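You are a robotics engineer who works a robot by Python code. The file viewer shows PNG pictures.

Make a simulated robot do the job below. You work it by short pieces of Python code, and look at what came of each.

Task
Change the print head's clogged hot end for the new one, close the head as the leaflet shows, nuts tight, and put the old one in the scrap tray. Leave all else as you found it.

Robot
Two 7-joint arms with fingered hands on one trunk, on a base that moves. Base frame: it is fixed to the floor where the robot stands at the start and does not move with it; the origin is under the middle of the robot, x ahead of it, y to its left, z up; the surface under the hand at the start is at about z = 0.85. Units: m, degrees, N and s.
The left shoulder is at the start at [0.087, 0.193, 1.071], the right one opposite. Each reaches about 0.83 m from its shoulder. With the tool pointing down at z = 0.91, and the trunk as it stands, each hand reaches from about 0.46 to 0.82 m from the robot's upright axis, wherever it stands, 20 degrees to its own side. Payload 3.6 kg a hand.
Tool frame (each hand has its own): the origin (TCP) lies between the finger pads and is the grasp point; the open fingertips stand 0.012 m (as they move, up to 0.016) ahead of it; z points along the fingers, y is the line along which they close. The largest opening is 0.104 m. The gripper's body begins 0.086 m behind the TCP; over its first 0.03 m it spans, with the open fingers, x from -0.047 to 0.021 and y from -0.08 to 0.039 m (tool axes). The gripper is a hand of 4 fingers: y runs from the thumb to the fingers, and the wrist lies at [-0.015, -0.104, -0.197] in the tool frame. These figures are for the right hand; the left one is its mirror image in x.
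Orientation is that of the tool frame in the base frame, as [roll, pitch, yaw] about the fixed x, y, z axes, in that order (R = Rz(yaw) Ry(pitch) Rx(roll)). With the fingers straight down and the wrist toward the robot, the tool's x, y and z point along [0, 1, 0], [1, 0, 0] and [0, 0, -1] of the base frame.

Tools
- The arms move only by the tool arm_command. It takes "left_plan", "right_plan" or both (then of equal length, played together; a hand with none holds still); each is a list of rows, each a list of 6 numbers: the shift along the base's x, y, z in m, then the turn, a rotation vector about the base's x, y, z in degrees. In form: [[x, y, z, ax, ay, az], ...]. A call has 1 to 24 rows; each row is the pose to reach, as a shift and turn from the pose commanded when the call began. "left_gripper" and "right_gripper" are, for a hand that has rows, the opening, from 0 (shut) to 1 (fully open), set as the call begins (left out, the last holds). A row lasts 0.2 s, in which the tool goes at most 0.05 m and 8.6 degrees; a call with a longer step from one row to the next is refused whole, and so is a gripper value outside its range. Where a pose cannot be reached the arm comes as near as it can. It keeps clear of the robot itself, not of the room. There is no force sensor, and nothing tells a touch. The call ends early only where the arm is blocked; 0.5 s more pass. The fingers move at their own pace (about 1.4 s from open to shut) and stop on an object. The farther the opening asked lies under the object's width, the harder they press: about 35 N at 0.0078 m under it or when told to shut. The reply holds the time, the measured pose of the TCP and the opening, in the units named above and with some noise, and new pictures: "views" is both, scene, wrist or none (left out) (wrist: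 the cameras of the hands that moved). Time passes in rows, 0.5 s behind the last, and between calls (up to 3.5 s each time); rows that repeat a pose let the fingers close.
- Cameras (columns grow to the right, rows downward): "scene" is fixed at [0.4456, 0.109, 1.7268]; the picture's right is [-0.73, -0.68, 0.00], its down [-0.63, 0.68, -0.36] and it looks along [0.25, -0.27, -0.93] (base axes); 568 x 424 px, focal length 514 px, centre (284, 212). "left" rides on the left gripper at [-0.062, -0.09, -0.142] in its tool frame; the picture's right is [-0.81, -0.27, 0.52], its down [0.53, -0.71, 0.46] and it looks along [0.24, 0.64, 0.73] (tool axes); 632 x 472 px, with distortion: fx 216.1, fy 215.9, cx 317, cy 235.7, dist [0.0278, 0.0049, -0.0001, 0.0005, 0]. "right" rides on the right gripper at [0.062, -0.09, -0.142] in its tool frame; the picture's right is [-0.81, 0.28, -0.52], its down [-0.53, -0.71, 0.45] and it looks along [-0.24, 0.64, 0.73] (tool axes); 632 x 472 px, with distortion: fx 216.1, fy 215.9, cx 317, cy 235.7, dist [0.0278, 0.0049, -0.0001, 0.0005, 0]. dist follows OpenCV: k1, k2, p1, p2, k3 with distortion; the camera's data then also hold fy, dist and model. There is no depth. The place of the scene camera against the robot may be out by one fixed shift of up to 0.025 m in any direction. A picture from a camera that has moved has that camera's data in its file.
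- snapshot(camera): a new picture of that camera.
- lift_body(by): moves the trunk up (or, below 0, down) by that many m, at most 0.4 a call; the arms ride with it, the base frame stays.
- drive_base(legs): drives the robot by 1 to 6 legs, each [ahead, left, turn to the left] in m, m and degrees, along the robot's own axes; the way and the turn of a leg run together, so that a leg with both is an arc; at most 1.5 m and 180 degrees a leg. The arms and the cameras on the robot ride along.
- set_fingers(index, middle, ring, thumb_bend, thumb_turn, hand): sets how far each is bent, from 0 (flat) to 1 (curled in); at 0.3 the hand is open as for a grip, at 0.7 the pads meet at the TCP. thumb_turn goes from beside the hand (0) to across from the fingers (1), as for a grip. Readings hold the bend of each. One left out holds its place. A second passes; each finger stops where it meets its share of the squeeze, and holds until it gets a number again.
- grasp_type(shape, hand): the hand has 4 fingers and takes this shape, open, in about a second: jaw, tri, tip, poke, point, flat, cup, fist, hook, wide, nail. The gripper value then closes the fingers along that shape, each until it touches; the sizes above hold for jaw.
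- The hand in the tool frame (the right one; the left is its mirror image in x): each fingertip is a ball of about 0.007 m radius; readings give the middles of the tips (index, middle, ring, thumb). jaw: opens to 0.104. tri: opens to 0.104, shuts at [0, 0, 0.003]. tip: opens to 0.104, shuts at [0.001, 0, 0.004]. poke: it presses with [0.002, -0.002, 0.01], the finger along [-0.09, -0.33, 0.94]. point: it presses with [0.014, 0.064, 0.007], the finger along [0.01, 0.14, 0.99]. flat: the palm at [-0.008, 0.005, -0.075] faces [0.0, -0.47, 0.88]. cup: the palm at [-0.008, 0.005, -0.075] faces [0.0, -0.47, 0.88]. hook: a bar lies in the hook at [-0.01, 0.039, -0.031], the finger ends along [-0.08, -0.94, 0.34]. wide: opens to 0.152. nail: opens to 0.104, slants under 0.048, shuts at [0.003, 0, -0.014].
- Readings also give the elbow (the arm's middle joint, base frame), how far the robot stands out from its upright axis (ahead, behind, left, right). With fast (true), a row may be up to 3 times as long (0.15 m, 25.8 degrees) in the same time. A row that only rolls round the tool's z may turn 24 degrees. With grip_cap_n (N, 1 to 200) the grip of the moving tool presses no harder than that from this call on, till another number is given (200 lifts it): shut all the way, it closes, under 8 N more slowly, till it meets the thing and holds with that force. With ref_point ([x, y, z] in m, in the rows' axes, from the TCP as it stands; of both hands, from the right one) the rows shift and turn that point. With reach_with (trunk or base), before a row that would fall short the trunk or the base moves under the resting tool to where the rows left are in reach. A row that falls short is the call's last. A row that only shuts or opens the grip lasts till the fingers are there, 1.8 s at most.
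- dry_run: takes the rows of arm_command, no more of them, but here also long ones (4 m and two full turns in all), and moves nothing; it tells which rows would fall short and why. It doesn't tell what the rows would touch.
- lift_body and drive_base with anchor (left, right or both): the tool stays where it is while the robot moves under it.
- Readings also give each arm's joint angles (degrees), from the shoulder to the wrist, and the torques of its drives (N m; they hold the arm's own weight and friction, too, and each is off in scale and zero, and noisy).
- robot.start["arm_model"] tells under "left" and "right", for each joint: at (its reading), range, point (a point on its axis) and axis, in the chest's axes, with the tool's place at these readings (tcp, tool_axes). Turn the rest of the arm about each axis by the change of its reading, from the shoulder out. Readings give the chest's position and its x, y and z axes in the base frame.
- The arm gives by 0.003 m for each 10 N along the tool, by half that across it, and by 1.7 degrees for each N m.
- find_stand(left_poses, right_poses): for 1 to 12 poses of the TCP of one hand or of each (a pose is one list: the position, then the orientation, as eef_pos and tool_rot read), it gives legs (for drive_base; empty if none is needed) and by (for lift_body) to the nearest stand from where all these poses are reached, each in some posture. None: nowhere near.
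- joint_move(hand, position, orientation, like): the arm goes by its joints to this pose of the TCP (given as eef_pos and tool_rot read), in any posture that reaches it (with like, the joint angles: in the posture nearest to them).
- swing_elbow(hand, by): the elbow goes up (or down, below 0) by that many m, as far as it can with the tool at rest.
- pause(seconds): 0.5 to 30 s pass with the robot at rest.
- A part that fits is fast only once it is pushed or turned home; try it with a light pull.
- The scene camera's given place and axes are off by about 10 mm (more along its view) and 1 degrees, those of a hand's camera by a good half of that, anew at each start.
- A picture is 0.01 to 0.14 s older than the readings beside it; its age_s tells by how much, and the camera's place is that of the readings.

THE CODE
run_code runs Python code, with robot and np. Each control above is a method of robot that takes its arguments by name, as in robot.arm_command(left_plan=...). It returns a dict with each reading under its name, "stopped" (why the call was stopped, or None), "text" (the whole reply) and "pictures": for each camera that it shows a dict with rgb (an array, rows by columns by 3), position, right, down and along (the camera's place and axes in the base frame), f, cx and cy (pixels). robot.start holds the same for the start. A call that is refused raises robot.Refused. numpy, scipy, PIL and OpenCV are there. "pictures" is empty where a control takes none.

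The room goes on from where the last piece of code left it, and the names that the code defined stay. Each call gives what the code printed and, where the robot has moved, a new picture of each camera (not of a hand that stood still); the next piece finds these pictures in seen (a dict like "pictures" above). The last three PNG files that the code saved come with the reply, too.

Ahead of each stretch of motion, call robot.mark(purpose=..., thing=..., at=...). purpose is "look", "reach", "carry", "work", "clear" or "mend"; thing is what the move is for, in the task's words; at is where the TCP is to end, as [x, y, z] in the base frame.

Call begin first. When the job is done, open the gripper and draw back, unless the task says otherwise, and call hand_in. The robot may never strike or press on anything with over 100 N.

Request:
begin()

```text
The code runs in /workdir/runs/start0.
clock: 0.0
left_eef_pos: [0.4721, 0.1623, 1.1055]
left_tool_rot: [180.0, 0.0, 90.0]
left_grip_width: 0.1036
left_shape: jaw
left_bend: [0.3, 0.3, 0.3, 0.3, 0.97]
left_fingertips: [[-0.0056, 0.0574, 0.0032], [0.0112, 0.0596, 0.0037], [0.0283, 0.0598, 0.0003], [-0.0001, -0.0593, 0.0017]]
left_joint angles: [131.3, 44.8, -49.4, 116.9, 78.5, -115.2, 62.1]
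left_joint torques: [11.6, -1.3, 4.53, -4.55, -0.6, 0.37, 0.17]
left_elbow: [0.3196, 0.3975, 1.1205]
right_eef_pos: [0.5426, -0.2247, 1.0888]
right_tool_rot: [179.9, 0.0, 90.0]
right_grip_width: 0.1037
right_shape: jaw
right_bend: [0.3, 0.3, 0.3, 0.3, 0.97]
right_fingertips: [[0.0054, 0.0577, 0.0031], [-0.0112, 0.0591, 0.0044], [-0.0284, 0.0587, 0.0], [-0.0003, -0.0589, 0.0021]]
right_joint angles: [123.0, 47.2, -44.8, 104.2, -111.8, 109.4, -136.9]
right_joint torques: [12.8, 0.17, 5.49, -0.3, -0.34, -0.63, -0.2]
right_elbow: [0.3163, -0.4082, 1.0864]
trunk travel left (down, up): [-0.3, 0.236]
robot x, y, heading: [-0.0027, 0.0032, 0.0]
stands out: [0.619, 0.284, 0.472, 0.486]
chest position: [0.0686, -0.0005, 1.0826]
chest axes: [[0.8266, 0.0, -0.5628], [0.0, 1.0, 0.0], [0.5628, 0.0, 0.8266]]
at 0 s; pictures: scene, right, left
```

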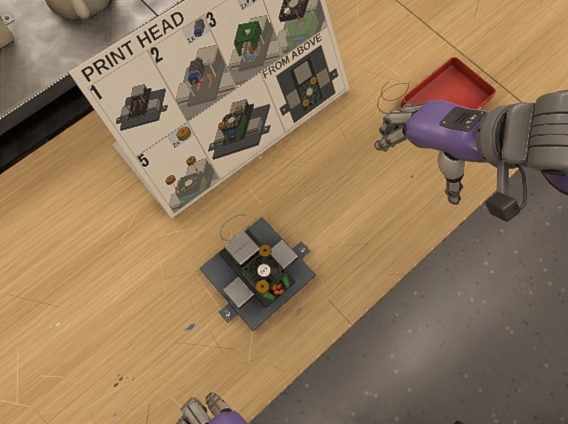

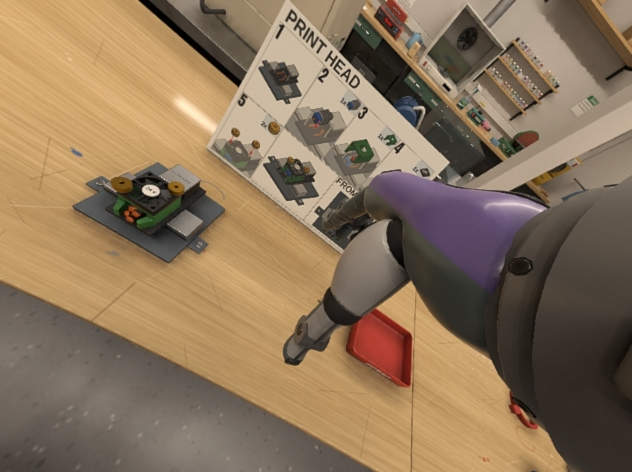

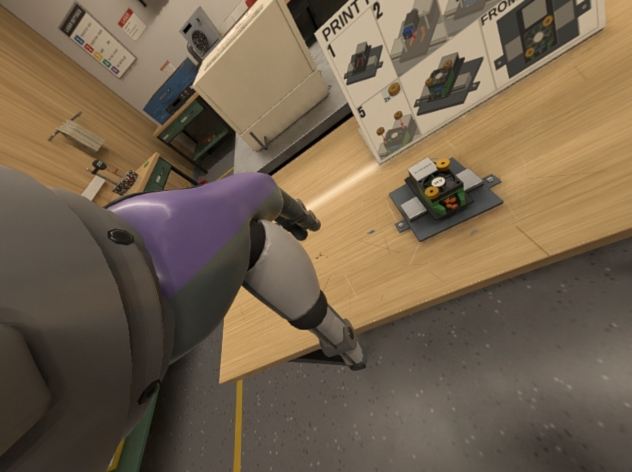

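```python
import numpy as np, cv2
from PIL import Image
print(robot.start.keys())
P=robot.start['pictures']
for k,v in P.items():
    print(k,{a:(b if a!='rgb' else b.shape) for a,b in v.items()})
def crop(img,x0,y0,x1,y1,s,name):
    c=img[y0:y1,x0:x1]
    c=cv2.resize(c,None,fx=s,fy=s,interpolation=cv2.INTER_CUBIC)
    Image.fromarray(c).save(name)
crop(P['scene']['rgb'],60,0,360,220,4,'a.png')
crop(P['scene']['rgb'],190,205,330,340,7,'b.png')
crop(P['right']['rgb'],190,0,460,260,4,'c.png')
print(robot.start['arm_model'])
```

```text
dict_keys(['stopped', 'text', 'clock', 'left_eef_pos', 'left_tool_rot', 'left_grip_width', 'left_shape', 'left_bend', 'left_fingertips', 'left_joint angles', 'left_joint torques', 'left_elbow', 'right_eef_pos', 'right_tool_rot', 'right_grip_width', 'right_shape', 'right_bend', 'right_fingertips', 'right_joint angles', 'right_joint torques', 'right_elbow', 'trunk travel left (down, up)', 'robot x, y, heading', 'stands out', 'chest position', 'chest axes', 'pictures', 'arm_model'])
scene {'position': array([0.4456, 0.109 , 1.7268]), 'right': array([-0.7325, -0.6808,  0.    ]), 'down': array([-0.6342,  0.6824, -0.3634]), 'along': array([ 0.2474, -0.2662, -0.9316]), 'f': 514.5, 'cx': 284.0, 'cy': 212.0, 'age_s': 0.024, 'rgb': (424, 568, 3)}
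right {'position': array([ 0.4527, -0.1622,  1.2307]), 'right': array([ 0.2743, -0.8098,  0.5186]), 'down': array([-0.7123, -0.5335, -0.4562]), 'along': array([ 0.6461, -0.2443, -0.7231]), 'f': 216.1, 'cx': 317.0, 'cy': 235.7, 'fy': 215.9, 'dist': array([ 0.0278,  0.0049, -0.0001,  0.0005,  0.    ]), 'model': 'radial', 'age_s': 0.031, 'rgb': (472, 632, 3)}
left {'position': array([0.3817, 0.1013, 1.2476]), 'right': array([-0.2751, -0.8109, -0.5166]), 'down': array([-0.714 ,  0.5321, -0.4552]), 'along': array([ 0.644 ,  0.2436, -0.7253]), 'f': 216.1, 'cx': 317.0, 'cy': 235.7, 'fy': 215.9, 'dist': array([ 0.0278,  0.0049, -0.0001,  0.0005,  0.    ]), 'model': 'radial', 'age_s': 0.044, 'rgb': (472, 632, 3)}
{'left': {'at': [131.33, 44.79, -49.42, 116.91, 78.49, -115.17, 62.11], 'range': [[-66.0, 170.0], [-23.0, 147.0], [-147.0, 147.0], [2.0, 144.0], [-164.0, 164.0], [-115.0, 115.0], [-172.0, 172.0]], 'point': [[0.02, 0.1246, 0.0], [0.02, 0.1926, 0.0], [0.0699, 0.2586, 0.0439], [0.1855, 0.3967, 0.1708], [0.1744, 0.3342, 0.2437], [0.1223, 0.1777, 0.3492], [0.1744, 0.1776, 0.3315]], 'axis': [[0.0, -1.0, 0.0], [-0.6604, 0.0, 0.7509], [-0.5329, -0.7045, -0.4687], [0.8457, -0.4616, -0.2677], [0.266, 0.7995, -0.5386], [-0.2846, -0.4686, -0.8363], [-0.9467, 0.0, 0.3221]], 'slides': [False, False, False, False, False, False, False], 'tcp': [0.3196, 0.1626, 0.2448], 'tool_axes': [[-0.0003, 1.0, -0.0009], [0.827, 0.0007, 0.5622], [0.5622, -0.0006, -0.827]]}, 'right': {'at': [122.96, 47.2, -44.81, 104.2, -111.83, 109.38, -136.94], 'range': [[-66.0, 170.0], [-23.0, 147.0], [-147.0, 147.0], [2.0, 144.0], [-164.0, 164.0], [-115.0, 115.0], [-172.0, 172.0]], 'point': [[0.02, -0.1246, 0.0], [0.02, -0.1926, 0.0], [0.0734, -0.2613, 0.0346], [0.1993, -0.4076, 0.1409], [0.2071, -0.3655, 0.2276],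 [0.1888, -0.2394, 0.3762], [0.2409, -0.2394, 0.3586]], 'axis': [[0.0, -1.0, 0.0], [0.544, 0.0, -0.8391], [0.57, -0.7338, 0.3696], [-0.8202, -0.482, 0.3082], [-0.0933, 0.6442, 0.7591], [-0.2189, 0.7305, -0.6469], [0.9472, -0.0001, -0.3206]], 'slides': [False, False, False, False, False, False, False], 'tcp': [0.3863, -0.2244, 0.2721], 'tool_axes': [[0.0, 1.0, -0.0002], [0.8261, 0.0001, 0.5636], [0.5636, -0.0002, -0.8261]]}}
at 0 s; pictures: a.png, b.png, c.png
```

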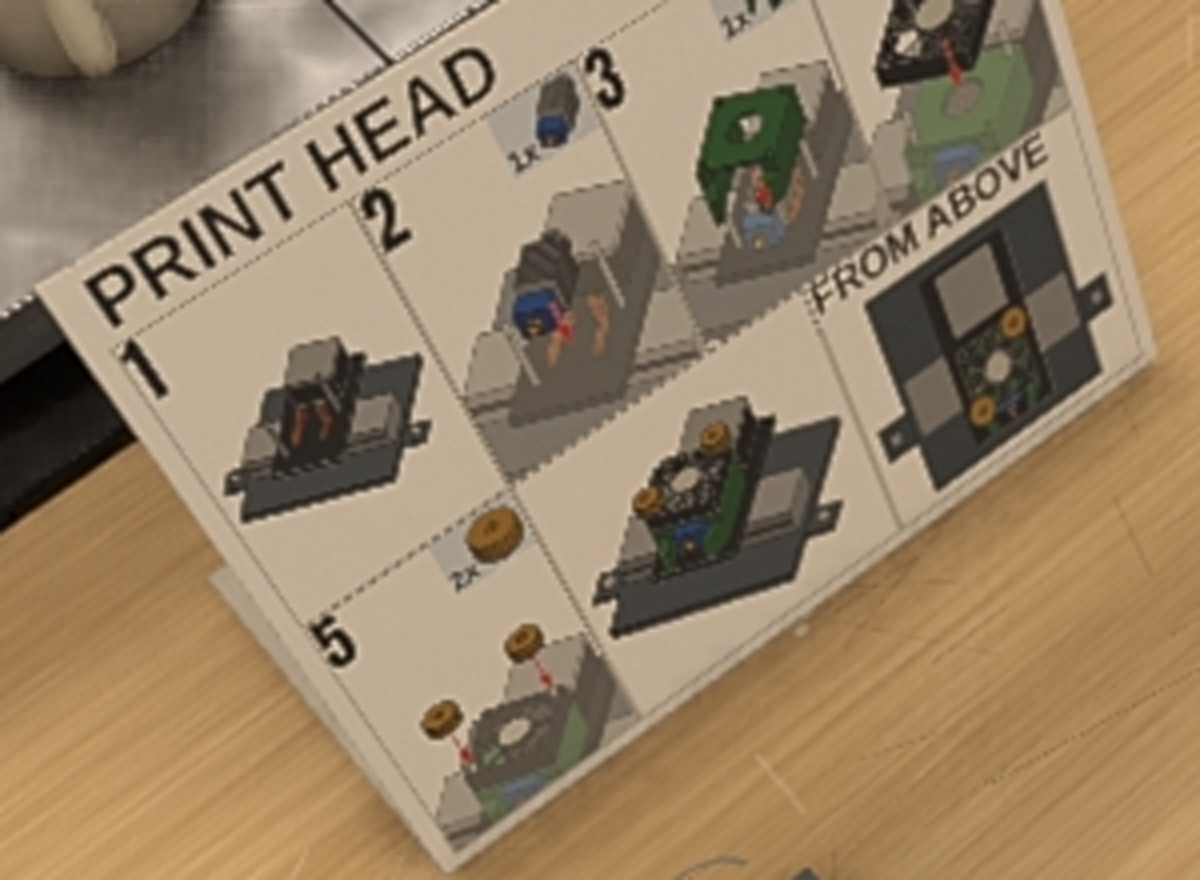

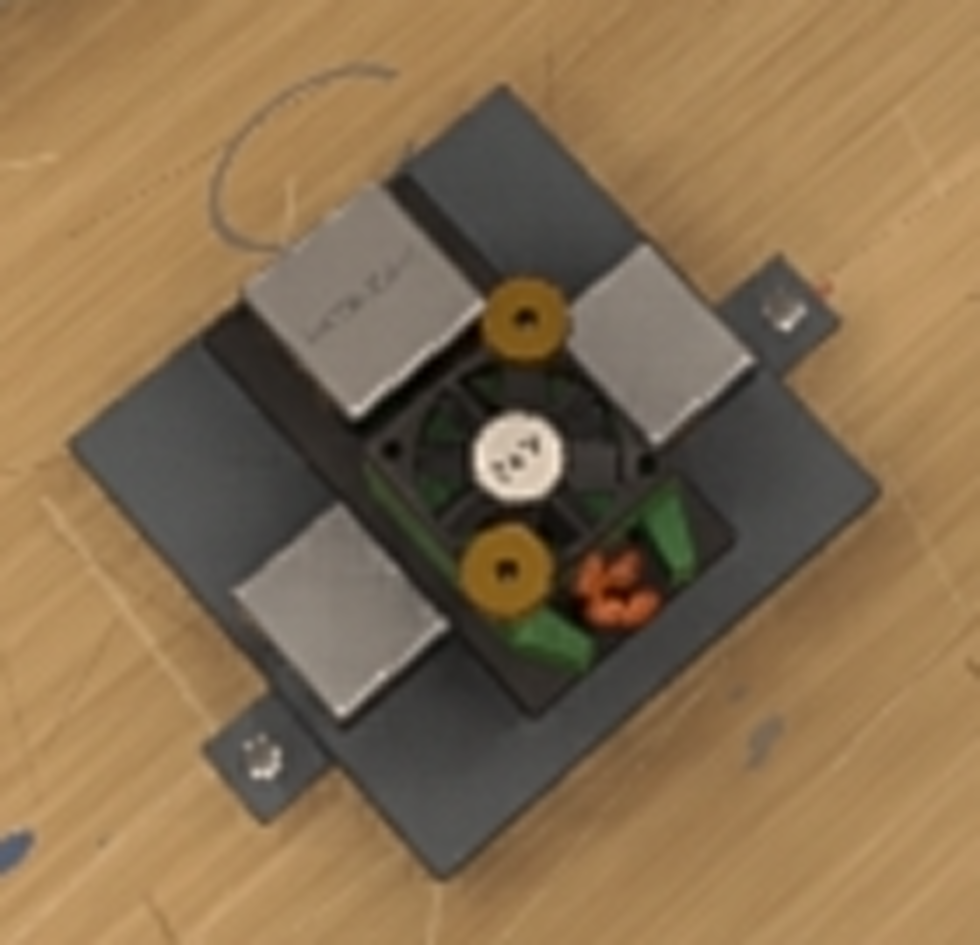

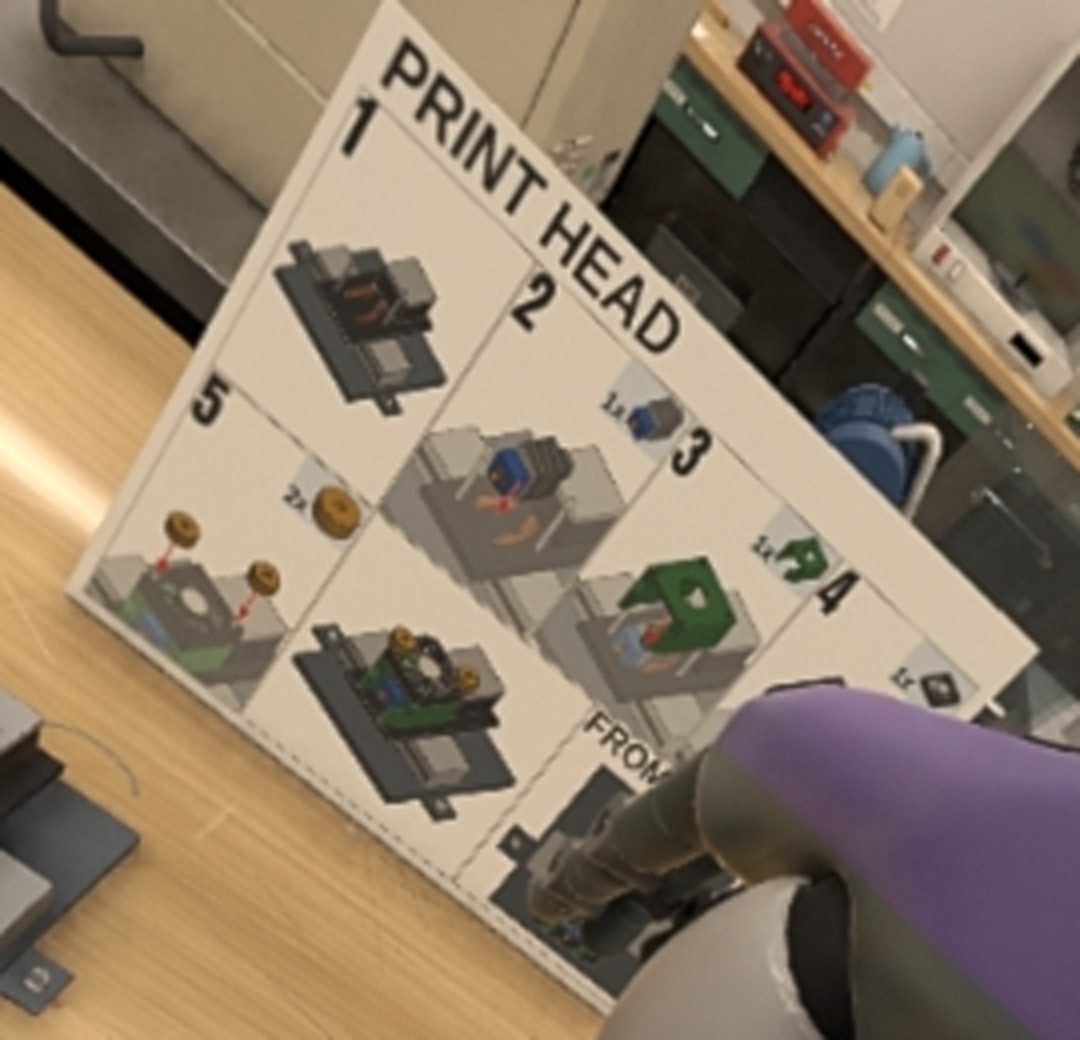

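```python
def snap(cam,n=1):
    ims=[];p=None
    for i in range(n):
        r=robot.snapshot(camera=cam)
        p=r['pictures'][cam]; ims.append(p['rgb'].astype(np.float32))
    p=dict(p); p['rgb']=np.clip(np.mean(ims,0)+0.5,0,255).astype(np.uint8)
    return p
S0=snap('scene',6); R0=snap('right',6); L0=snap('left',6)
crop(S0['rgb'],0,0,568,424,2.5,'a.png')
crop(R0['rgb'],0,0,632,472,2.3,'b.png')
crop(L0['rgb'],0,0,632,472,2.3,'c.png')
r=robot.snapshot(camera='scene');print(r['text'])
```

```text
taken
at 0 s; pictures: a.png, b.png, c.png
```

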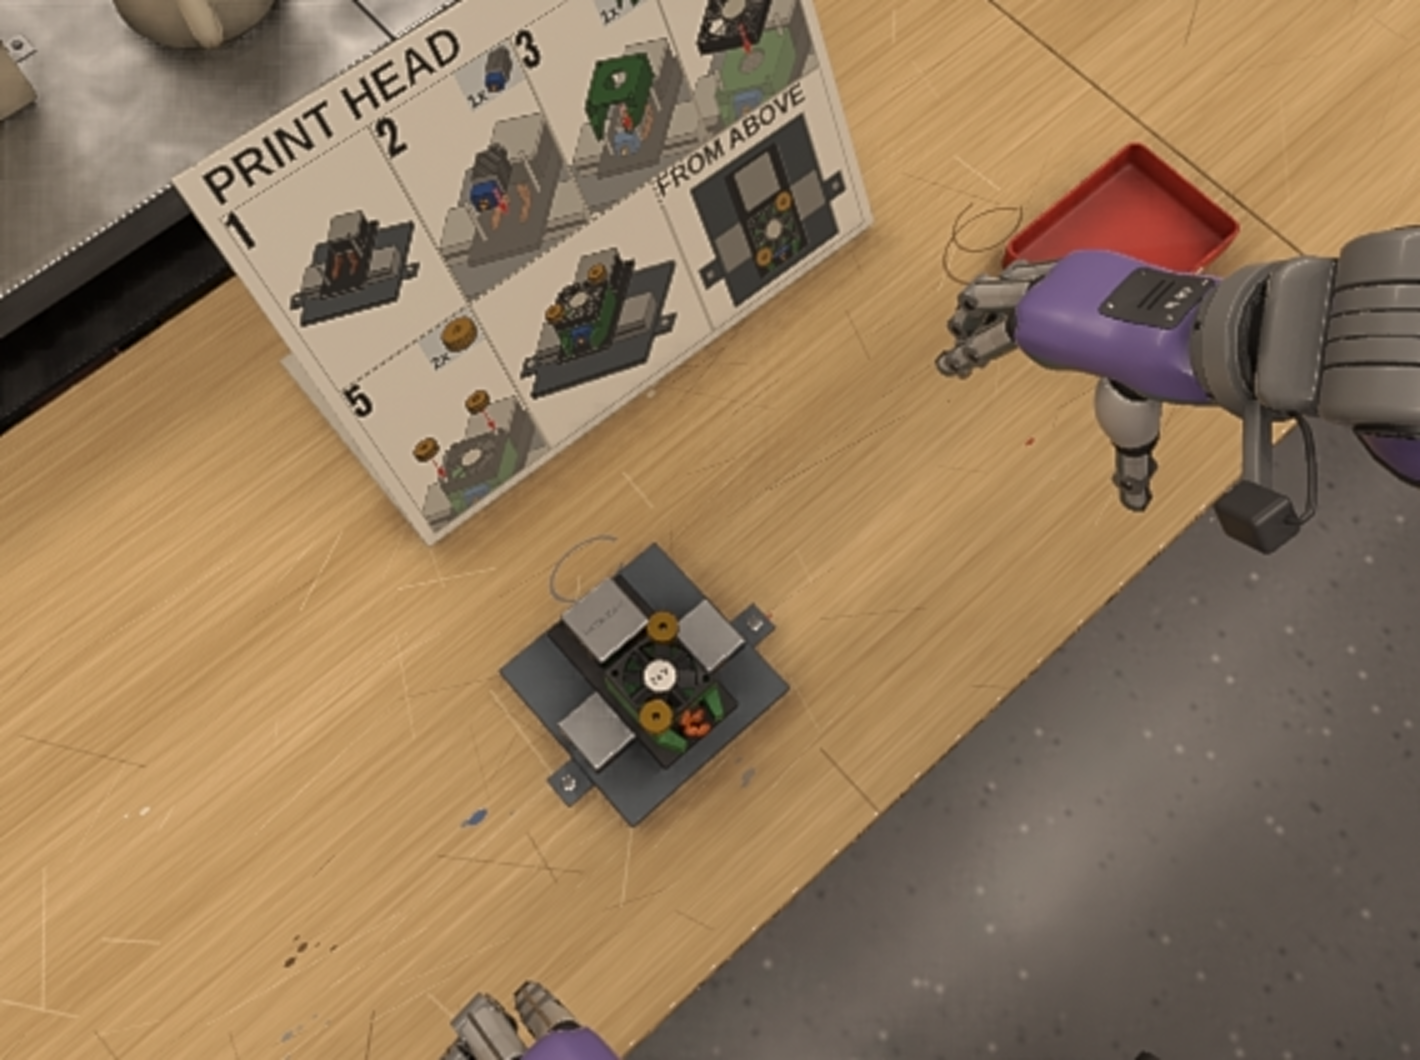

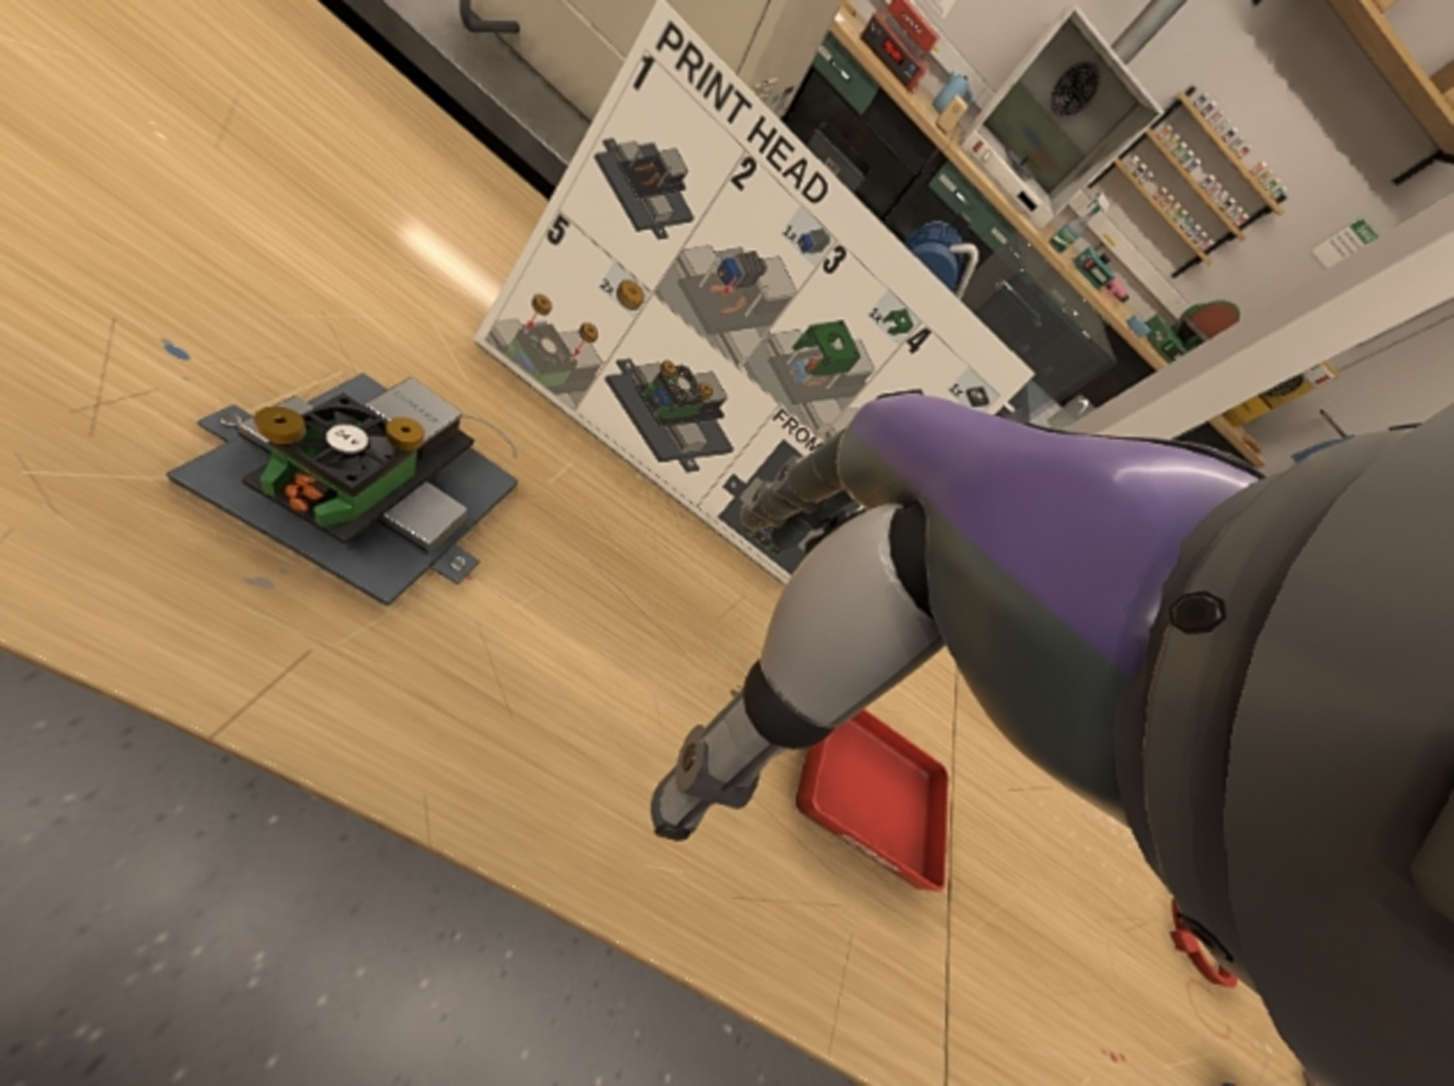

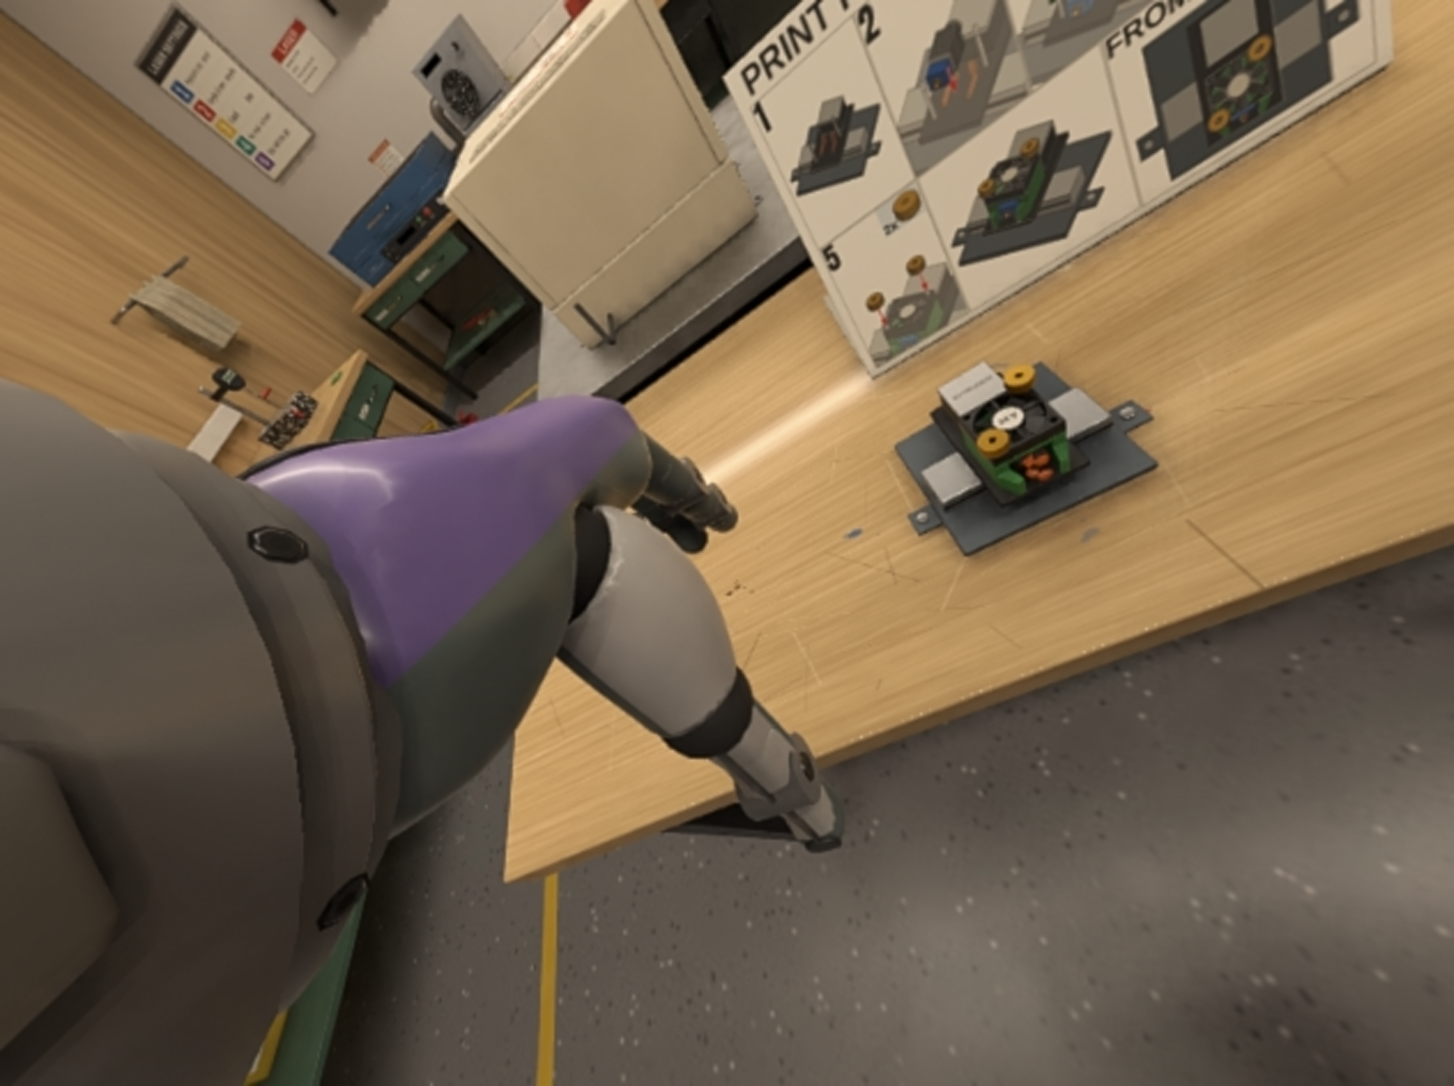

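```python
from scipy.spatial.transform import Rotation as Rot
from scipy.optimize import least_squares
def KD(p):
    K=np.array([[p['f'],0,p['cx']],[0,p.get('fy',p['f']),p['cy']],[0,0,1.]])
    return K,np.array(p.get('dist',np.zeros(5)),float)
def Rc(p):
    M=np.array([p['right'],p['down'],p['along']],float)
    U,_,Vt=np.linalg.svd(M); return U@Vt
def ray(p,uv):
    K,D=KD(p)
    n=cv2.undistortPointsIter(np.array([[uv]],float),K,D,None,None,(3,50,1e-9))[0,0]
    d=Rc(p).T@np.array([n[0],n[1],1.]); return np.array(p['position'],float),d/np.linalg.norm(d)
def onz(p,uv,z):
    o,d=ray(p,uv); return o+d*(z-o[2])/d[2]
def proj(p,X):
    K,D=KD(p); X=np.atleast_2d(np.array(X,float))
    Xc=(X-p['position'])@Rc(p).T
    return cv2.projectPoints(Xc,np.zeros(3),np.zeros(3),K,D)[0][:,0]
def tri(obs):
    A=np.zeros((3,3));b=np.zeros(3)
    for p,uv in obs:
        o,d=ray(p,uv);M=np.eye(3)-np.outer(d,d);A+=M;b+=M@o
    X=np.linalg.solve(A,b)
    return X,[np.round(proj(p,X)[0]-uv,1) for p,uv in obs]
def zoom(p,x0,y0,x1,y1,s,name,step=10,pts=None,gam=1.0):
    img=p['rgb'] if isinstance(p,dict) else p
    x0=max(0,int(x0));y0=max(0,int(y0));x1=int(x1);y1=int(y1)
    c=img[y0:y1,x0:x1]
    if gam!=1.0: c=(255*(c/255.)**gam).astype(np.uint8)
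    c=cv2.resize(c,None,fx=s,fy=s,interpolation=cv2.INTER_CUBIC).copy()
    for x in range((x0//step+1)*step,x1,step):
        X=int((x-x0+.5)*s); cv2.line(c,(X,0),(X,8),(0,255,255),1); cv2.putText(c,str(x),(X-12,20),0,0.4,(0,255,255),1)
    for y in range((y0//step+1)*step,y1,step):
        Y=int((y-y0+.5)*s); cv2.line(c,(0,Y),(8,Y),(0,255,255),1); cv2.putText(c,str(y),(10,Y+4),0,0.4,(0,255,255),1)
    if pts is not None:
        for u,v in pts:
            cv2.drawMarker(c,(int((u-x0+.5)*s),int((v-y0+.5)*s)),(255,0,255),cv2.MARKER_CROSS,9,1)
    Image.fromarray(c).save(name)
zoom(S0,190,205,330,340,8,'a.png',gam=0.7)
zoom(R0,65,150,235,275,8,'b.png',gam=0.7)
zoom(L0,380,145,510,250,9,'c.png',gam=0.7)
```

```text
at 0 s; pictures: a.png, b.png, c.png
```

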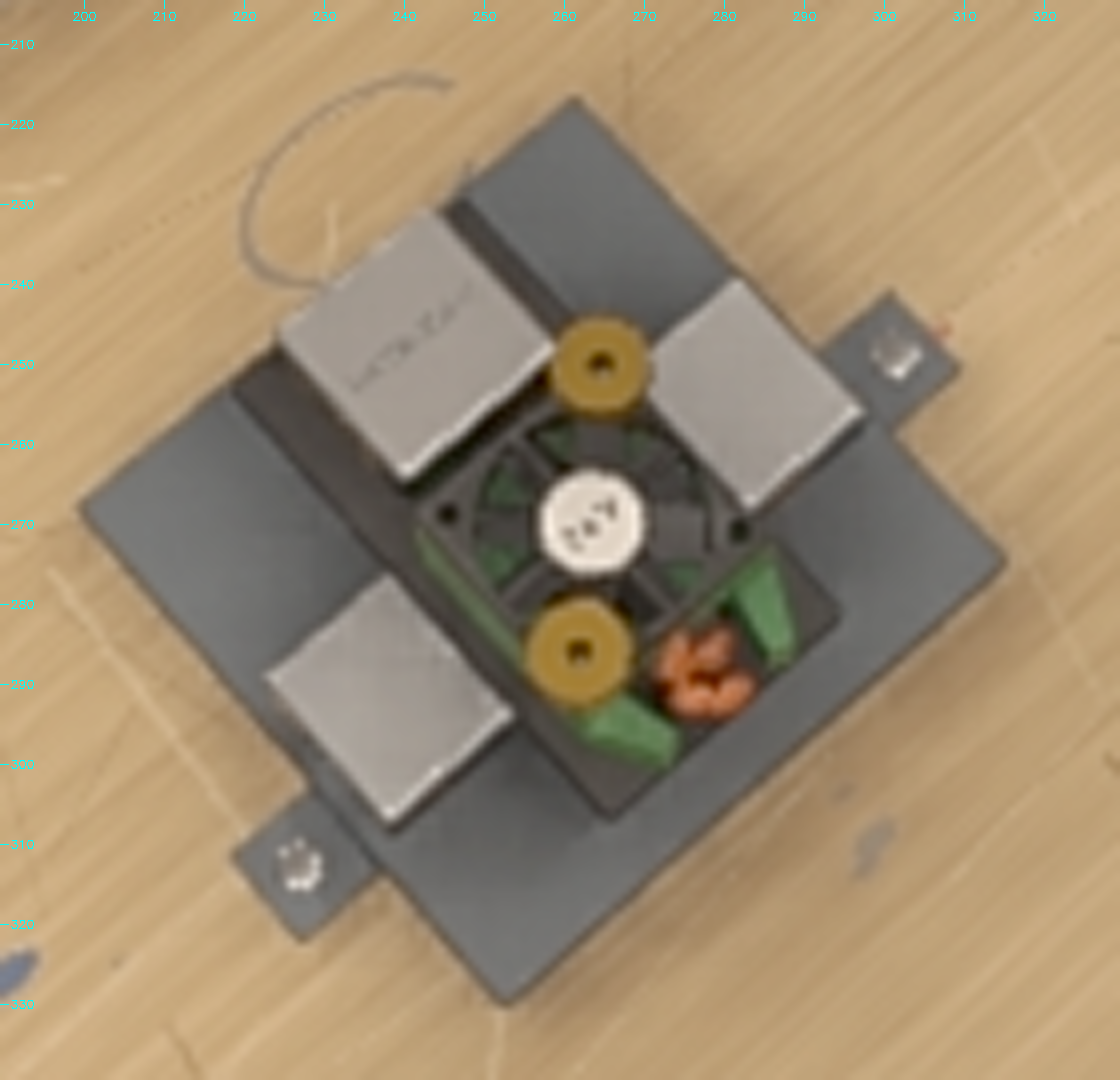

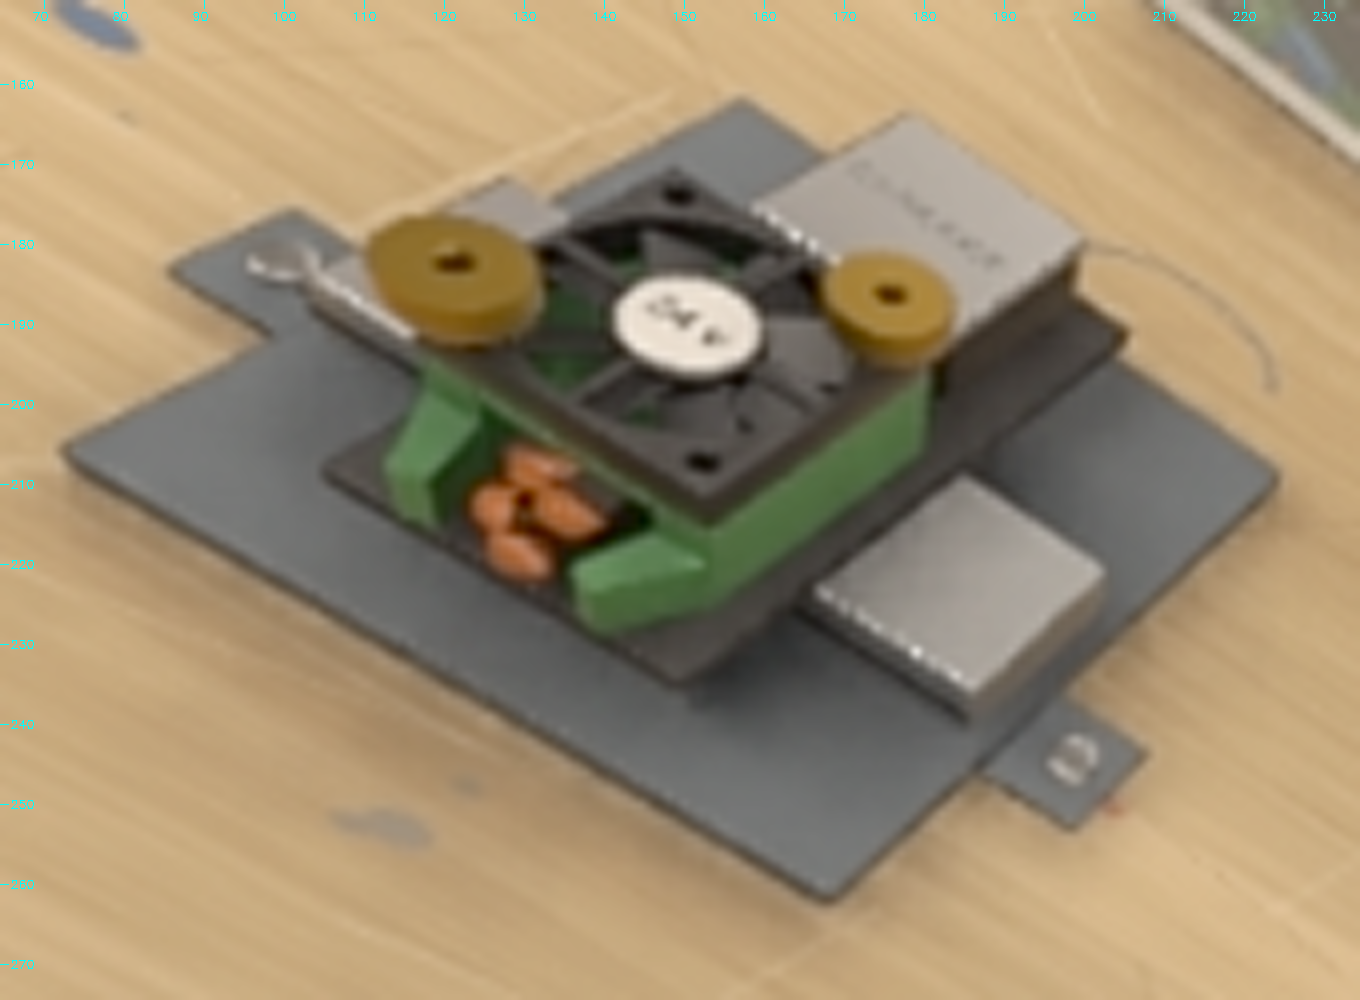

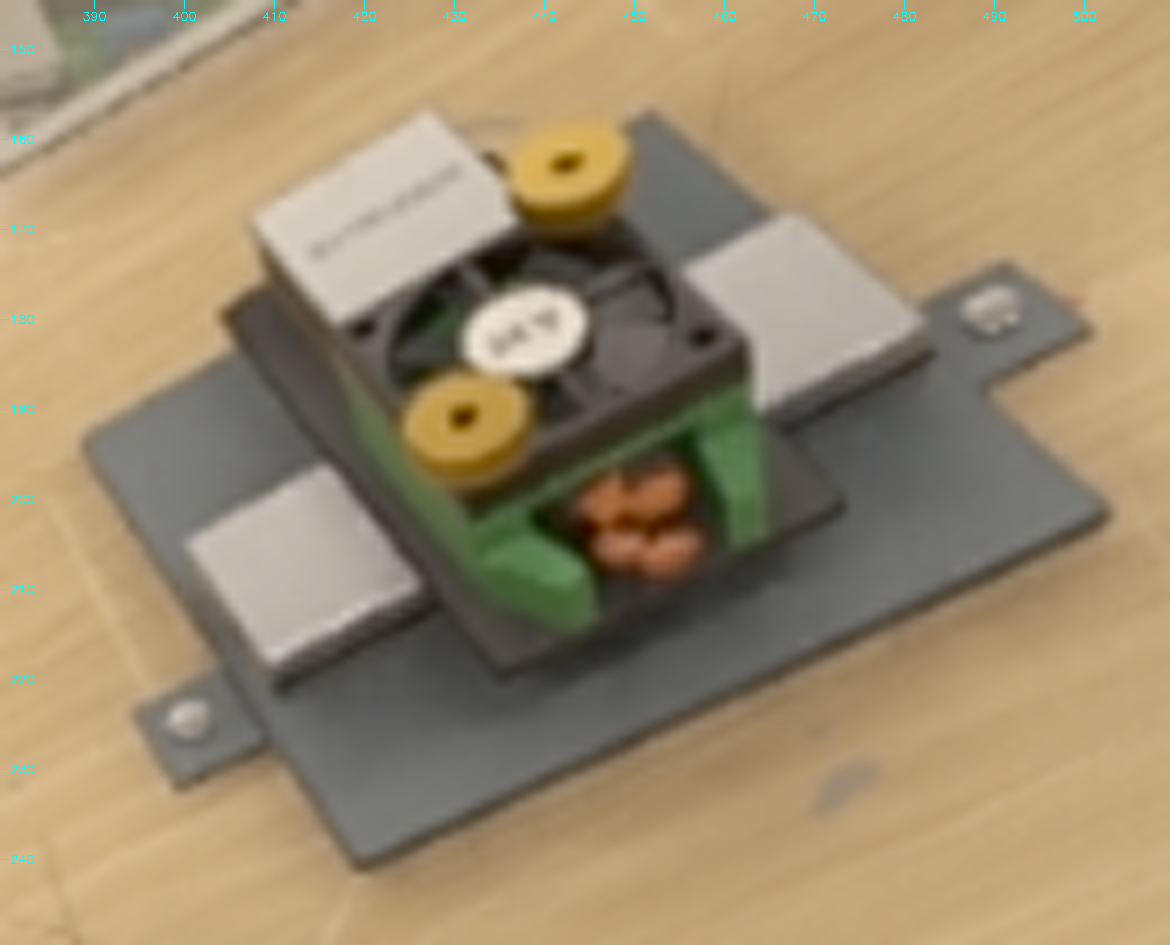

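```python
def Z(x0,y0,s): return lambda X,Y: np.array([x0+X/s-.5,y0+Y/s-.5])
zs=Z(190,205,8); zr=Z(65,150,8); zl=Z(380,145,9)
F0={
'plate_nl':(zs(505,1006),zr(60,452),zl(360,868)),
'plate_nr':(zs(1008,562),zr(828,900),zl(1112,512)),
'plate_fr':(zs(575,95),zr(1281,476),zl(652,108)),
'plate_fl':(zs(78,510),zr(741,97),zl(82,442)),
'nutA':(zs(580,651),zr(454,262),zl(462,417)),
'nutB':(zs(601,363),zr(890,294),zl(566,163)),
'hub':(zs(592,522),zr(688,325),zl(525,330)),
'hole_fl':(zs(448,513),zr(679,193),zl(364,329)),
'hole_nr':(zs(740,529),zr(703,461),zl(704,336)),
'ext_fl':(zs(274,336),zr(910,112),zl(250,220)),
'ext_fr':(zs(430,205),zr(1085,243),zl(430,109)),
'car_nl':(zs(611,820),zr(322,468),zl(503,670)),
'car_nr':(zs(843,613),zr(680,682),zl(846,503)),
'blkR_nr':(zs(864,410),zr(972,692),zl(930,326)),
'blkR_fr':(zs(737,277),zr(1105,570),zl(796,210)),
'blkL_nl':(zs(391,821),zr(305,280),zl(273,664)),
'screwR':(zs(897,354),zr(1074,758),zl(992,308)),
'screwL':(zs(299,866),zr(283,262),zl(188,718)),
}
for k,(a,b,c) in F0.items():
    X,e=tri([(S0,a),(R0,b),(L0,c)]); X2,e2=tri([(R0,b),(L0,c)])
    print(k,np.round(X,4),e,np.round(X2,4),e2)
for nm,uv in dict(tray1=(454,58),tray2=(495,91),tray3=(402,100),lf1=(173,217),lf2=(349,88),edge1=(250,423),edge2=(515,172)).items():
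    print(nm,np.round(onz(S0,uv,0.85),3))
```

```text
plate_nl [0.5767 0.0507 0.8643] [array([-2.7, -3.1]), array([-7.2,  3. ]), array([ 0.6, -0.6])] [0.5831 0.0518 0.8578] [array([-1.4,  2.2]), array([-1.4, -1.3])]
plate_nr [ 0.5633 -0.0844  0.8711] [array([-4.9, -1.6]), array([-4.7,  4.4]), array([ 3.6, -2.4])] [ 0.5716 -0.0837  0.8604] [array([-1.1,  2.2]), array([-2. , -1.4])]
plate_fr [ 0.6987 -0.0963  0.8709] [array([-3. ,  1.5]), array([-0.6,  1.8]), array([ 2.1, -2.7])] [ 0.705  -0.0943  0.8636] [array([-0.5,  1.1]), array([-0.9, -0.8])]
plate_fl [0.7126 0.0393 0.8653] [array([-1.1, -0.4]), array([-2. ,  1.7]), array([ 0. , -1.4])] [0.7169 0.0406 0.8612] [array([-0.8,  1.6]), array([-1. , -1.1])]
nutA [ 6.009e-01 -2.000e-04  9.431e-01] [array([-3.4, -1.8]), array([-5.6,  2.4]), array([ 2.3, -1.7])] [0.6083 0.0015 0.9363] [array([-0.9,  1.7]), array([-1.1, -1. ])]
nutB [ 0.636  -0.0428  0.9447] [array([-3.4, -0.1]), array([-2.8,  2.3]), array([ 2.7, -2.6])] [ 0.6432 -0.0409  0.9379] [array([-0.7,  1.5]), array([-1., -1.])]
hub [ 0.6183 -0.0216  0.9322] [array([-3.1, -1. ]), array([-3.9,  2.3]), array([ 2.2, -1.9])] [ 0.6252 -0.0199  0.9255] [array([-0.8,  1.6]), array([-1.1, -1. ])]
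hole_fl [ 0.6401 -0.0037  0.931 ] [array([-2.8, -0.8]), array([-3.6,  2.2]), array([ 1.7, -2. ])] [ 0.647  -0.0018  0.9246] [array([-0.8,  1.7]), array([-1.1, -1.1])]
hole_nr [ 0.5967 -0.0396  0.9331] [array([-4. , -1.1]), array([-4.6,  3.1]), array([ 3. , -2.5])] [ 0.6045 -0.0378  0.9251] [array([-1. ,  1.9]), array([-1.4, -1.2])]
ext_fl [ 0.6942 -0.0079  0.9168] [array([-2. ,  0.1]), array([-1.9,  1.7]), array([ 1. , -1.9])] [ 0.6998 -0.0062  0.9117] [array([-0.7,  1.5]), array([-0.9, -1. ])]
ext_fr [ 0.6901 -0.0476  0.9181] [array([-2.8,  1.1]), array([-1. ,  1.5]), array([ 2.2, -2.3])] [ 0.6964 -0.0452  0.9118] [array([-0.4,  0.9]), array([-0.6, -0.7])]
car_nl [0.5827 0.0121 0.8933] [array([-3.1, -2.8]), array([-6.6,  3. ]), array([ 1.3, -1. ])] [0.5898 0.0132 0.8862] [array([-1.2,  2. ]), array([-1.4, -1.2])]
car_nr [ 0.5772 -0.0486  0.895 ] [array([-4.3, -1.7]), array([-5.2,  3.8]), array([ 2.8, -2.2])] [ 0.5851 -0.0473  0.8858] [array([-1.2,  2.2]), array([-1.8, -1.4])]
blkR_nr [ 0.6029 -0.083   0.891 ] [array([-4.4, -0.5]), array([-3.5,  3.5]), array([ 3.2, -3. ])] [ 0.6112 -0.0817  0.881 ] [array([-1. ,  2.1]), array([-1.8, -1.4])]
blkR_fr [ 0.6407 -0.0859  0.891 ] [array([-3.6,  0.4]), array([-2.1,  2.7]), array([ 2.6, -2.9])] [ 0.6482 -0.0844  0.8824] [array([-0.8,  1.7]), array([-1.4, -1.2])]
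blkL_nl [0.6149 0.0417 0.8858] [array([-2.1, -2.2]), array([-5. ,  2.1]), array([ 0.6, -0.9])] [0.6208 0.0428 0.8802] [array([-1. ,  1.8]), array([-1.1, -1.1])]
screwR [ 0.6097 -0.1009  0.8732] [array([-4.6, -0.5]), array([-3. ,  3.2]), array([ 3.8, -2.8])] [ 0.6188 -0.1     0.8619] [array([-0.8,  1.6]), array([-1.4, -1.1])]
screwL [0.6268 0.0592 0.8647] [array([-1.9, -2.6]), array([-4.9,  1.5]), array([ 0.6, -0.4])] [0.633  0.0602 0.8589] [array([-0.7,  1.3]), array([-0.8, -0.8])]
tray1 [ 0.654 -0.632  0.85 ]
tray2 [ 0.545 -0.622  0.85 ]
tray3 [ 0.669 -0.478  0.85 ]
lf1 [0.82  0.003 0.85 ]
lf2 [ 0.765 -0.428  0.85 ]
edge1 [0.475 0.157 0.85 ]
edge2 [ 0.414 -0.498  0.85 ]
at 0 s; pictures: none, as the robot has not moved
```

```python
import time
def corr(p,d):
    q=dict(p);R=Rc(p)
    q['position']=np.array(p['position'],float)+R.T@d[:3]
    R2=Rot.from_rotvec(d[3:]).as_matrix().T@R
    q['right'],q['down'],q['along']=R2
    return q
names=list(F0)
X0=np.array([tri([(S0,a),(R0,b),(L0,c)])[0] for a,b,c in F0.values()])
def res(x):
    ds,dr,dl=x[:6],x[6:12],x[12:18];X=x[18:].reshape(-1,3)
    r=[]
    for i,(p,d) in enumerate(((S0,ds),(R0,dr),(L0,dl))):
        r.append(((proj(corr(p,d),X)-np.array([F0[k][i] for k in names]))/0.4).ravel())
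    r+= [ds[:3]/0.015,ds[3:]/np.radians(0.8),dr[:3]/0.004,dr[3:]/np.radians(0.5),dl[:3]/0.004,dl[3:]/np.radians(0.5)]
    r.append((X[:4,2]-X[:4,2].mean())/0.0003)
    return np.concatenate(r)
sol=least_squares(res,np.r_[np.zeros(18),X0.ravel()])
x=sol.x;print(np.round(x[:18].reshape(3,6)*[1000,1000,1000,57.3,57.3,57.3],2),sol.cost)
for k,X in zip(names,x[18:].reshape(-1,3)):print(k,np.round(X,4))
CAL={'scene':x[:6],'right':x[6:12],'left':x[12:18]}
def Rtool(rot): return Rot.from_euler('xyz',rot,degrees=True)
st=robot.start
def rowto(st,hand,pos,rot):
    return list(np.array(pos)-st[hand+'_eef_pos'])+list(np.degrees((Rtool(rot)*Rtool(st[hand+'_tool_rot']).inv()).as_rotvec()))
for hand in ('right','left'):
    for sg in (1,-1):
        d=np.array([0.64,-0.04,0.94])-st[hand+'_eef_pos']
        rows=[list(d)+[0,0,sg*a] for a in range(0,181,10)]
        r=robot.dry_run(**{hand+'_plan':rows}); print(hand,sg,r['text'])
```

```text
[[-15.14   0.07  25.92   0.11  -0.39  -0.77]
 [  2.94   2.7   -2.26  -0.37   0.26  -0.03]
 [ -2.71   0.75   1.75  -0.21  -0.46   0.16]] 12.813639664320123
plate_nl [0.5897 0.0565 0.8419]
plate_nr [ 0.5783 -0.0846  0.842 ]
plate_fr [ 0.7207 -0.0963  0.842 ]
plate_fl [0.7312 0.0456 0.842 ]
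nutA [0.6154 0.0043 0.9237]
nutB [ 0.6528 -0.0397  0.9238]
hub [ 0.6339 -0.0178  0.9112]
hole_fl [6.563e-01 8.000e-04 9.108e-01]
hole_nr [ 0.612  -0.0366  0.9112]
ext_fl [ 0.7125 -0.0034  0.8958]
ext_fr [ 0.7094 -0.0447  0.8954]
car_nl [0.5967 0.0167 0.8705]
car_nr [ 0.5921 -0.0466  0.8696]
blkR_nr [ 0.62   -0.0827  0.8632]
blkR_fr [ 0.6596 -0.0856  0.8635]
blkL_nl [0.6294 0.0476 0.8642]
screwR [ 0.6279 -0.1018  0.8425]
screwL [0.6417 0.0656 0.8418]
right 1 right hand would fall short: row 6, 7, 8, 9, 10, 11, 12, 13, 14, 15, 16, 17, 18, 19 (row 6: joint 7 at its end (1 is at the shoulder); short by 0.0 m and 6.0 degrees; no clear posture reaches the last pose from here; it does with the base 0.2 m ahead and 0.0 to the left; with reach_with the robot looks for a place from which the rows are in reach)
right fingertips at the last pose, as now bent (base frame): [[0.582, -0.046, 0.938], [0.581, -0.029, 0.937], [0.581, -0.012, 0.941], [0.699, -0.04, 0.939]]
right -1 right hand would fall short: row 11, 12, 13, 14, 15, 16, 17, 18, 19 (row 11: joint 6 at its end (1 is at the shoulder); short by 0.002 m and 7.0 degrees; no clear posture reaches the last pose from here; it does with the base 0.2 m ahead and 0.0 to the left; with reach_with the robot looks for a place from which the rows are in reach)
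right fingertips at the last pose, as now bent (base frame): [[0.582, -0.046, 0.938], [0.581, -0.029, 0.937], [0.581, -0.012, 0.941], [0.699, -0.04, 0.939]]
left 1 left hand would fall short: row 9, 10, 11, 12, 13, 14, 15, 16, 17, 18, 19 (row 9: the arm would meet the robot's body; short by 0.0 m and 13.0 degrees; no clear posture reaches the last pose from here; it does with the base 0.2 m ahead and 0.0 to the left; with reach_with the robot looks for a place from which the rows are in reach)
left fingertips at the last pose, as now bent (base frame): [[0.582, -0.034, 0.936], [0.581, -0.051, 0.935], [0.58, -0.068, 0.939], [0.699, -0.04, 0.937]]
left -1 left hand would fall short: row 12, 13, 14, 15, 16, 17, 18, 19 (row 12: the arm is stretched; short by 0.001 m and 10.0 degrees; no clear posture reaches the last pose from here; it does with the base 0.2 m ahead and 0.0 to the left; with reach_with the robot looks for a place from which the rows are in reach)
left fingertips at the last pose, as now bent (base frame): [[0.582, -0.034, 0.936], [0.581, -0.051, 0.935], [0.58, -0.068, 0.939], [0.699, -0.04, 0.937]]
at 0 s; pictures: scene
```

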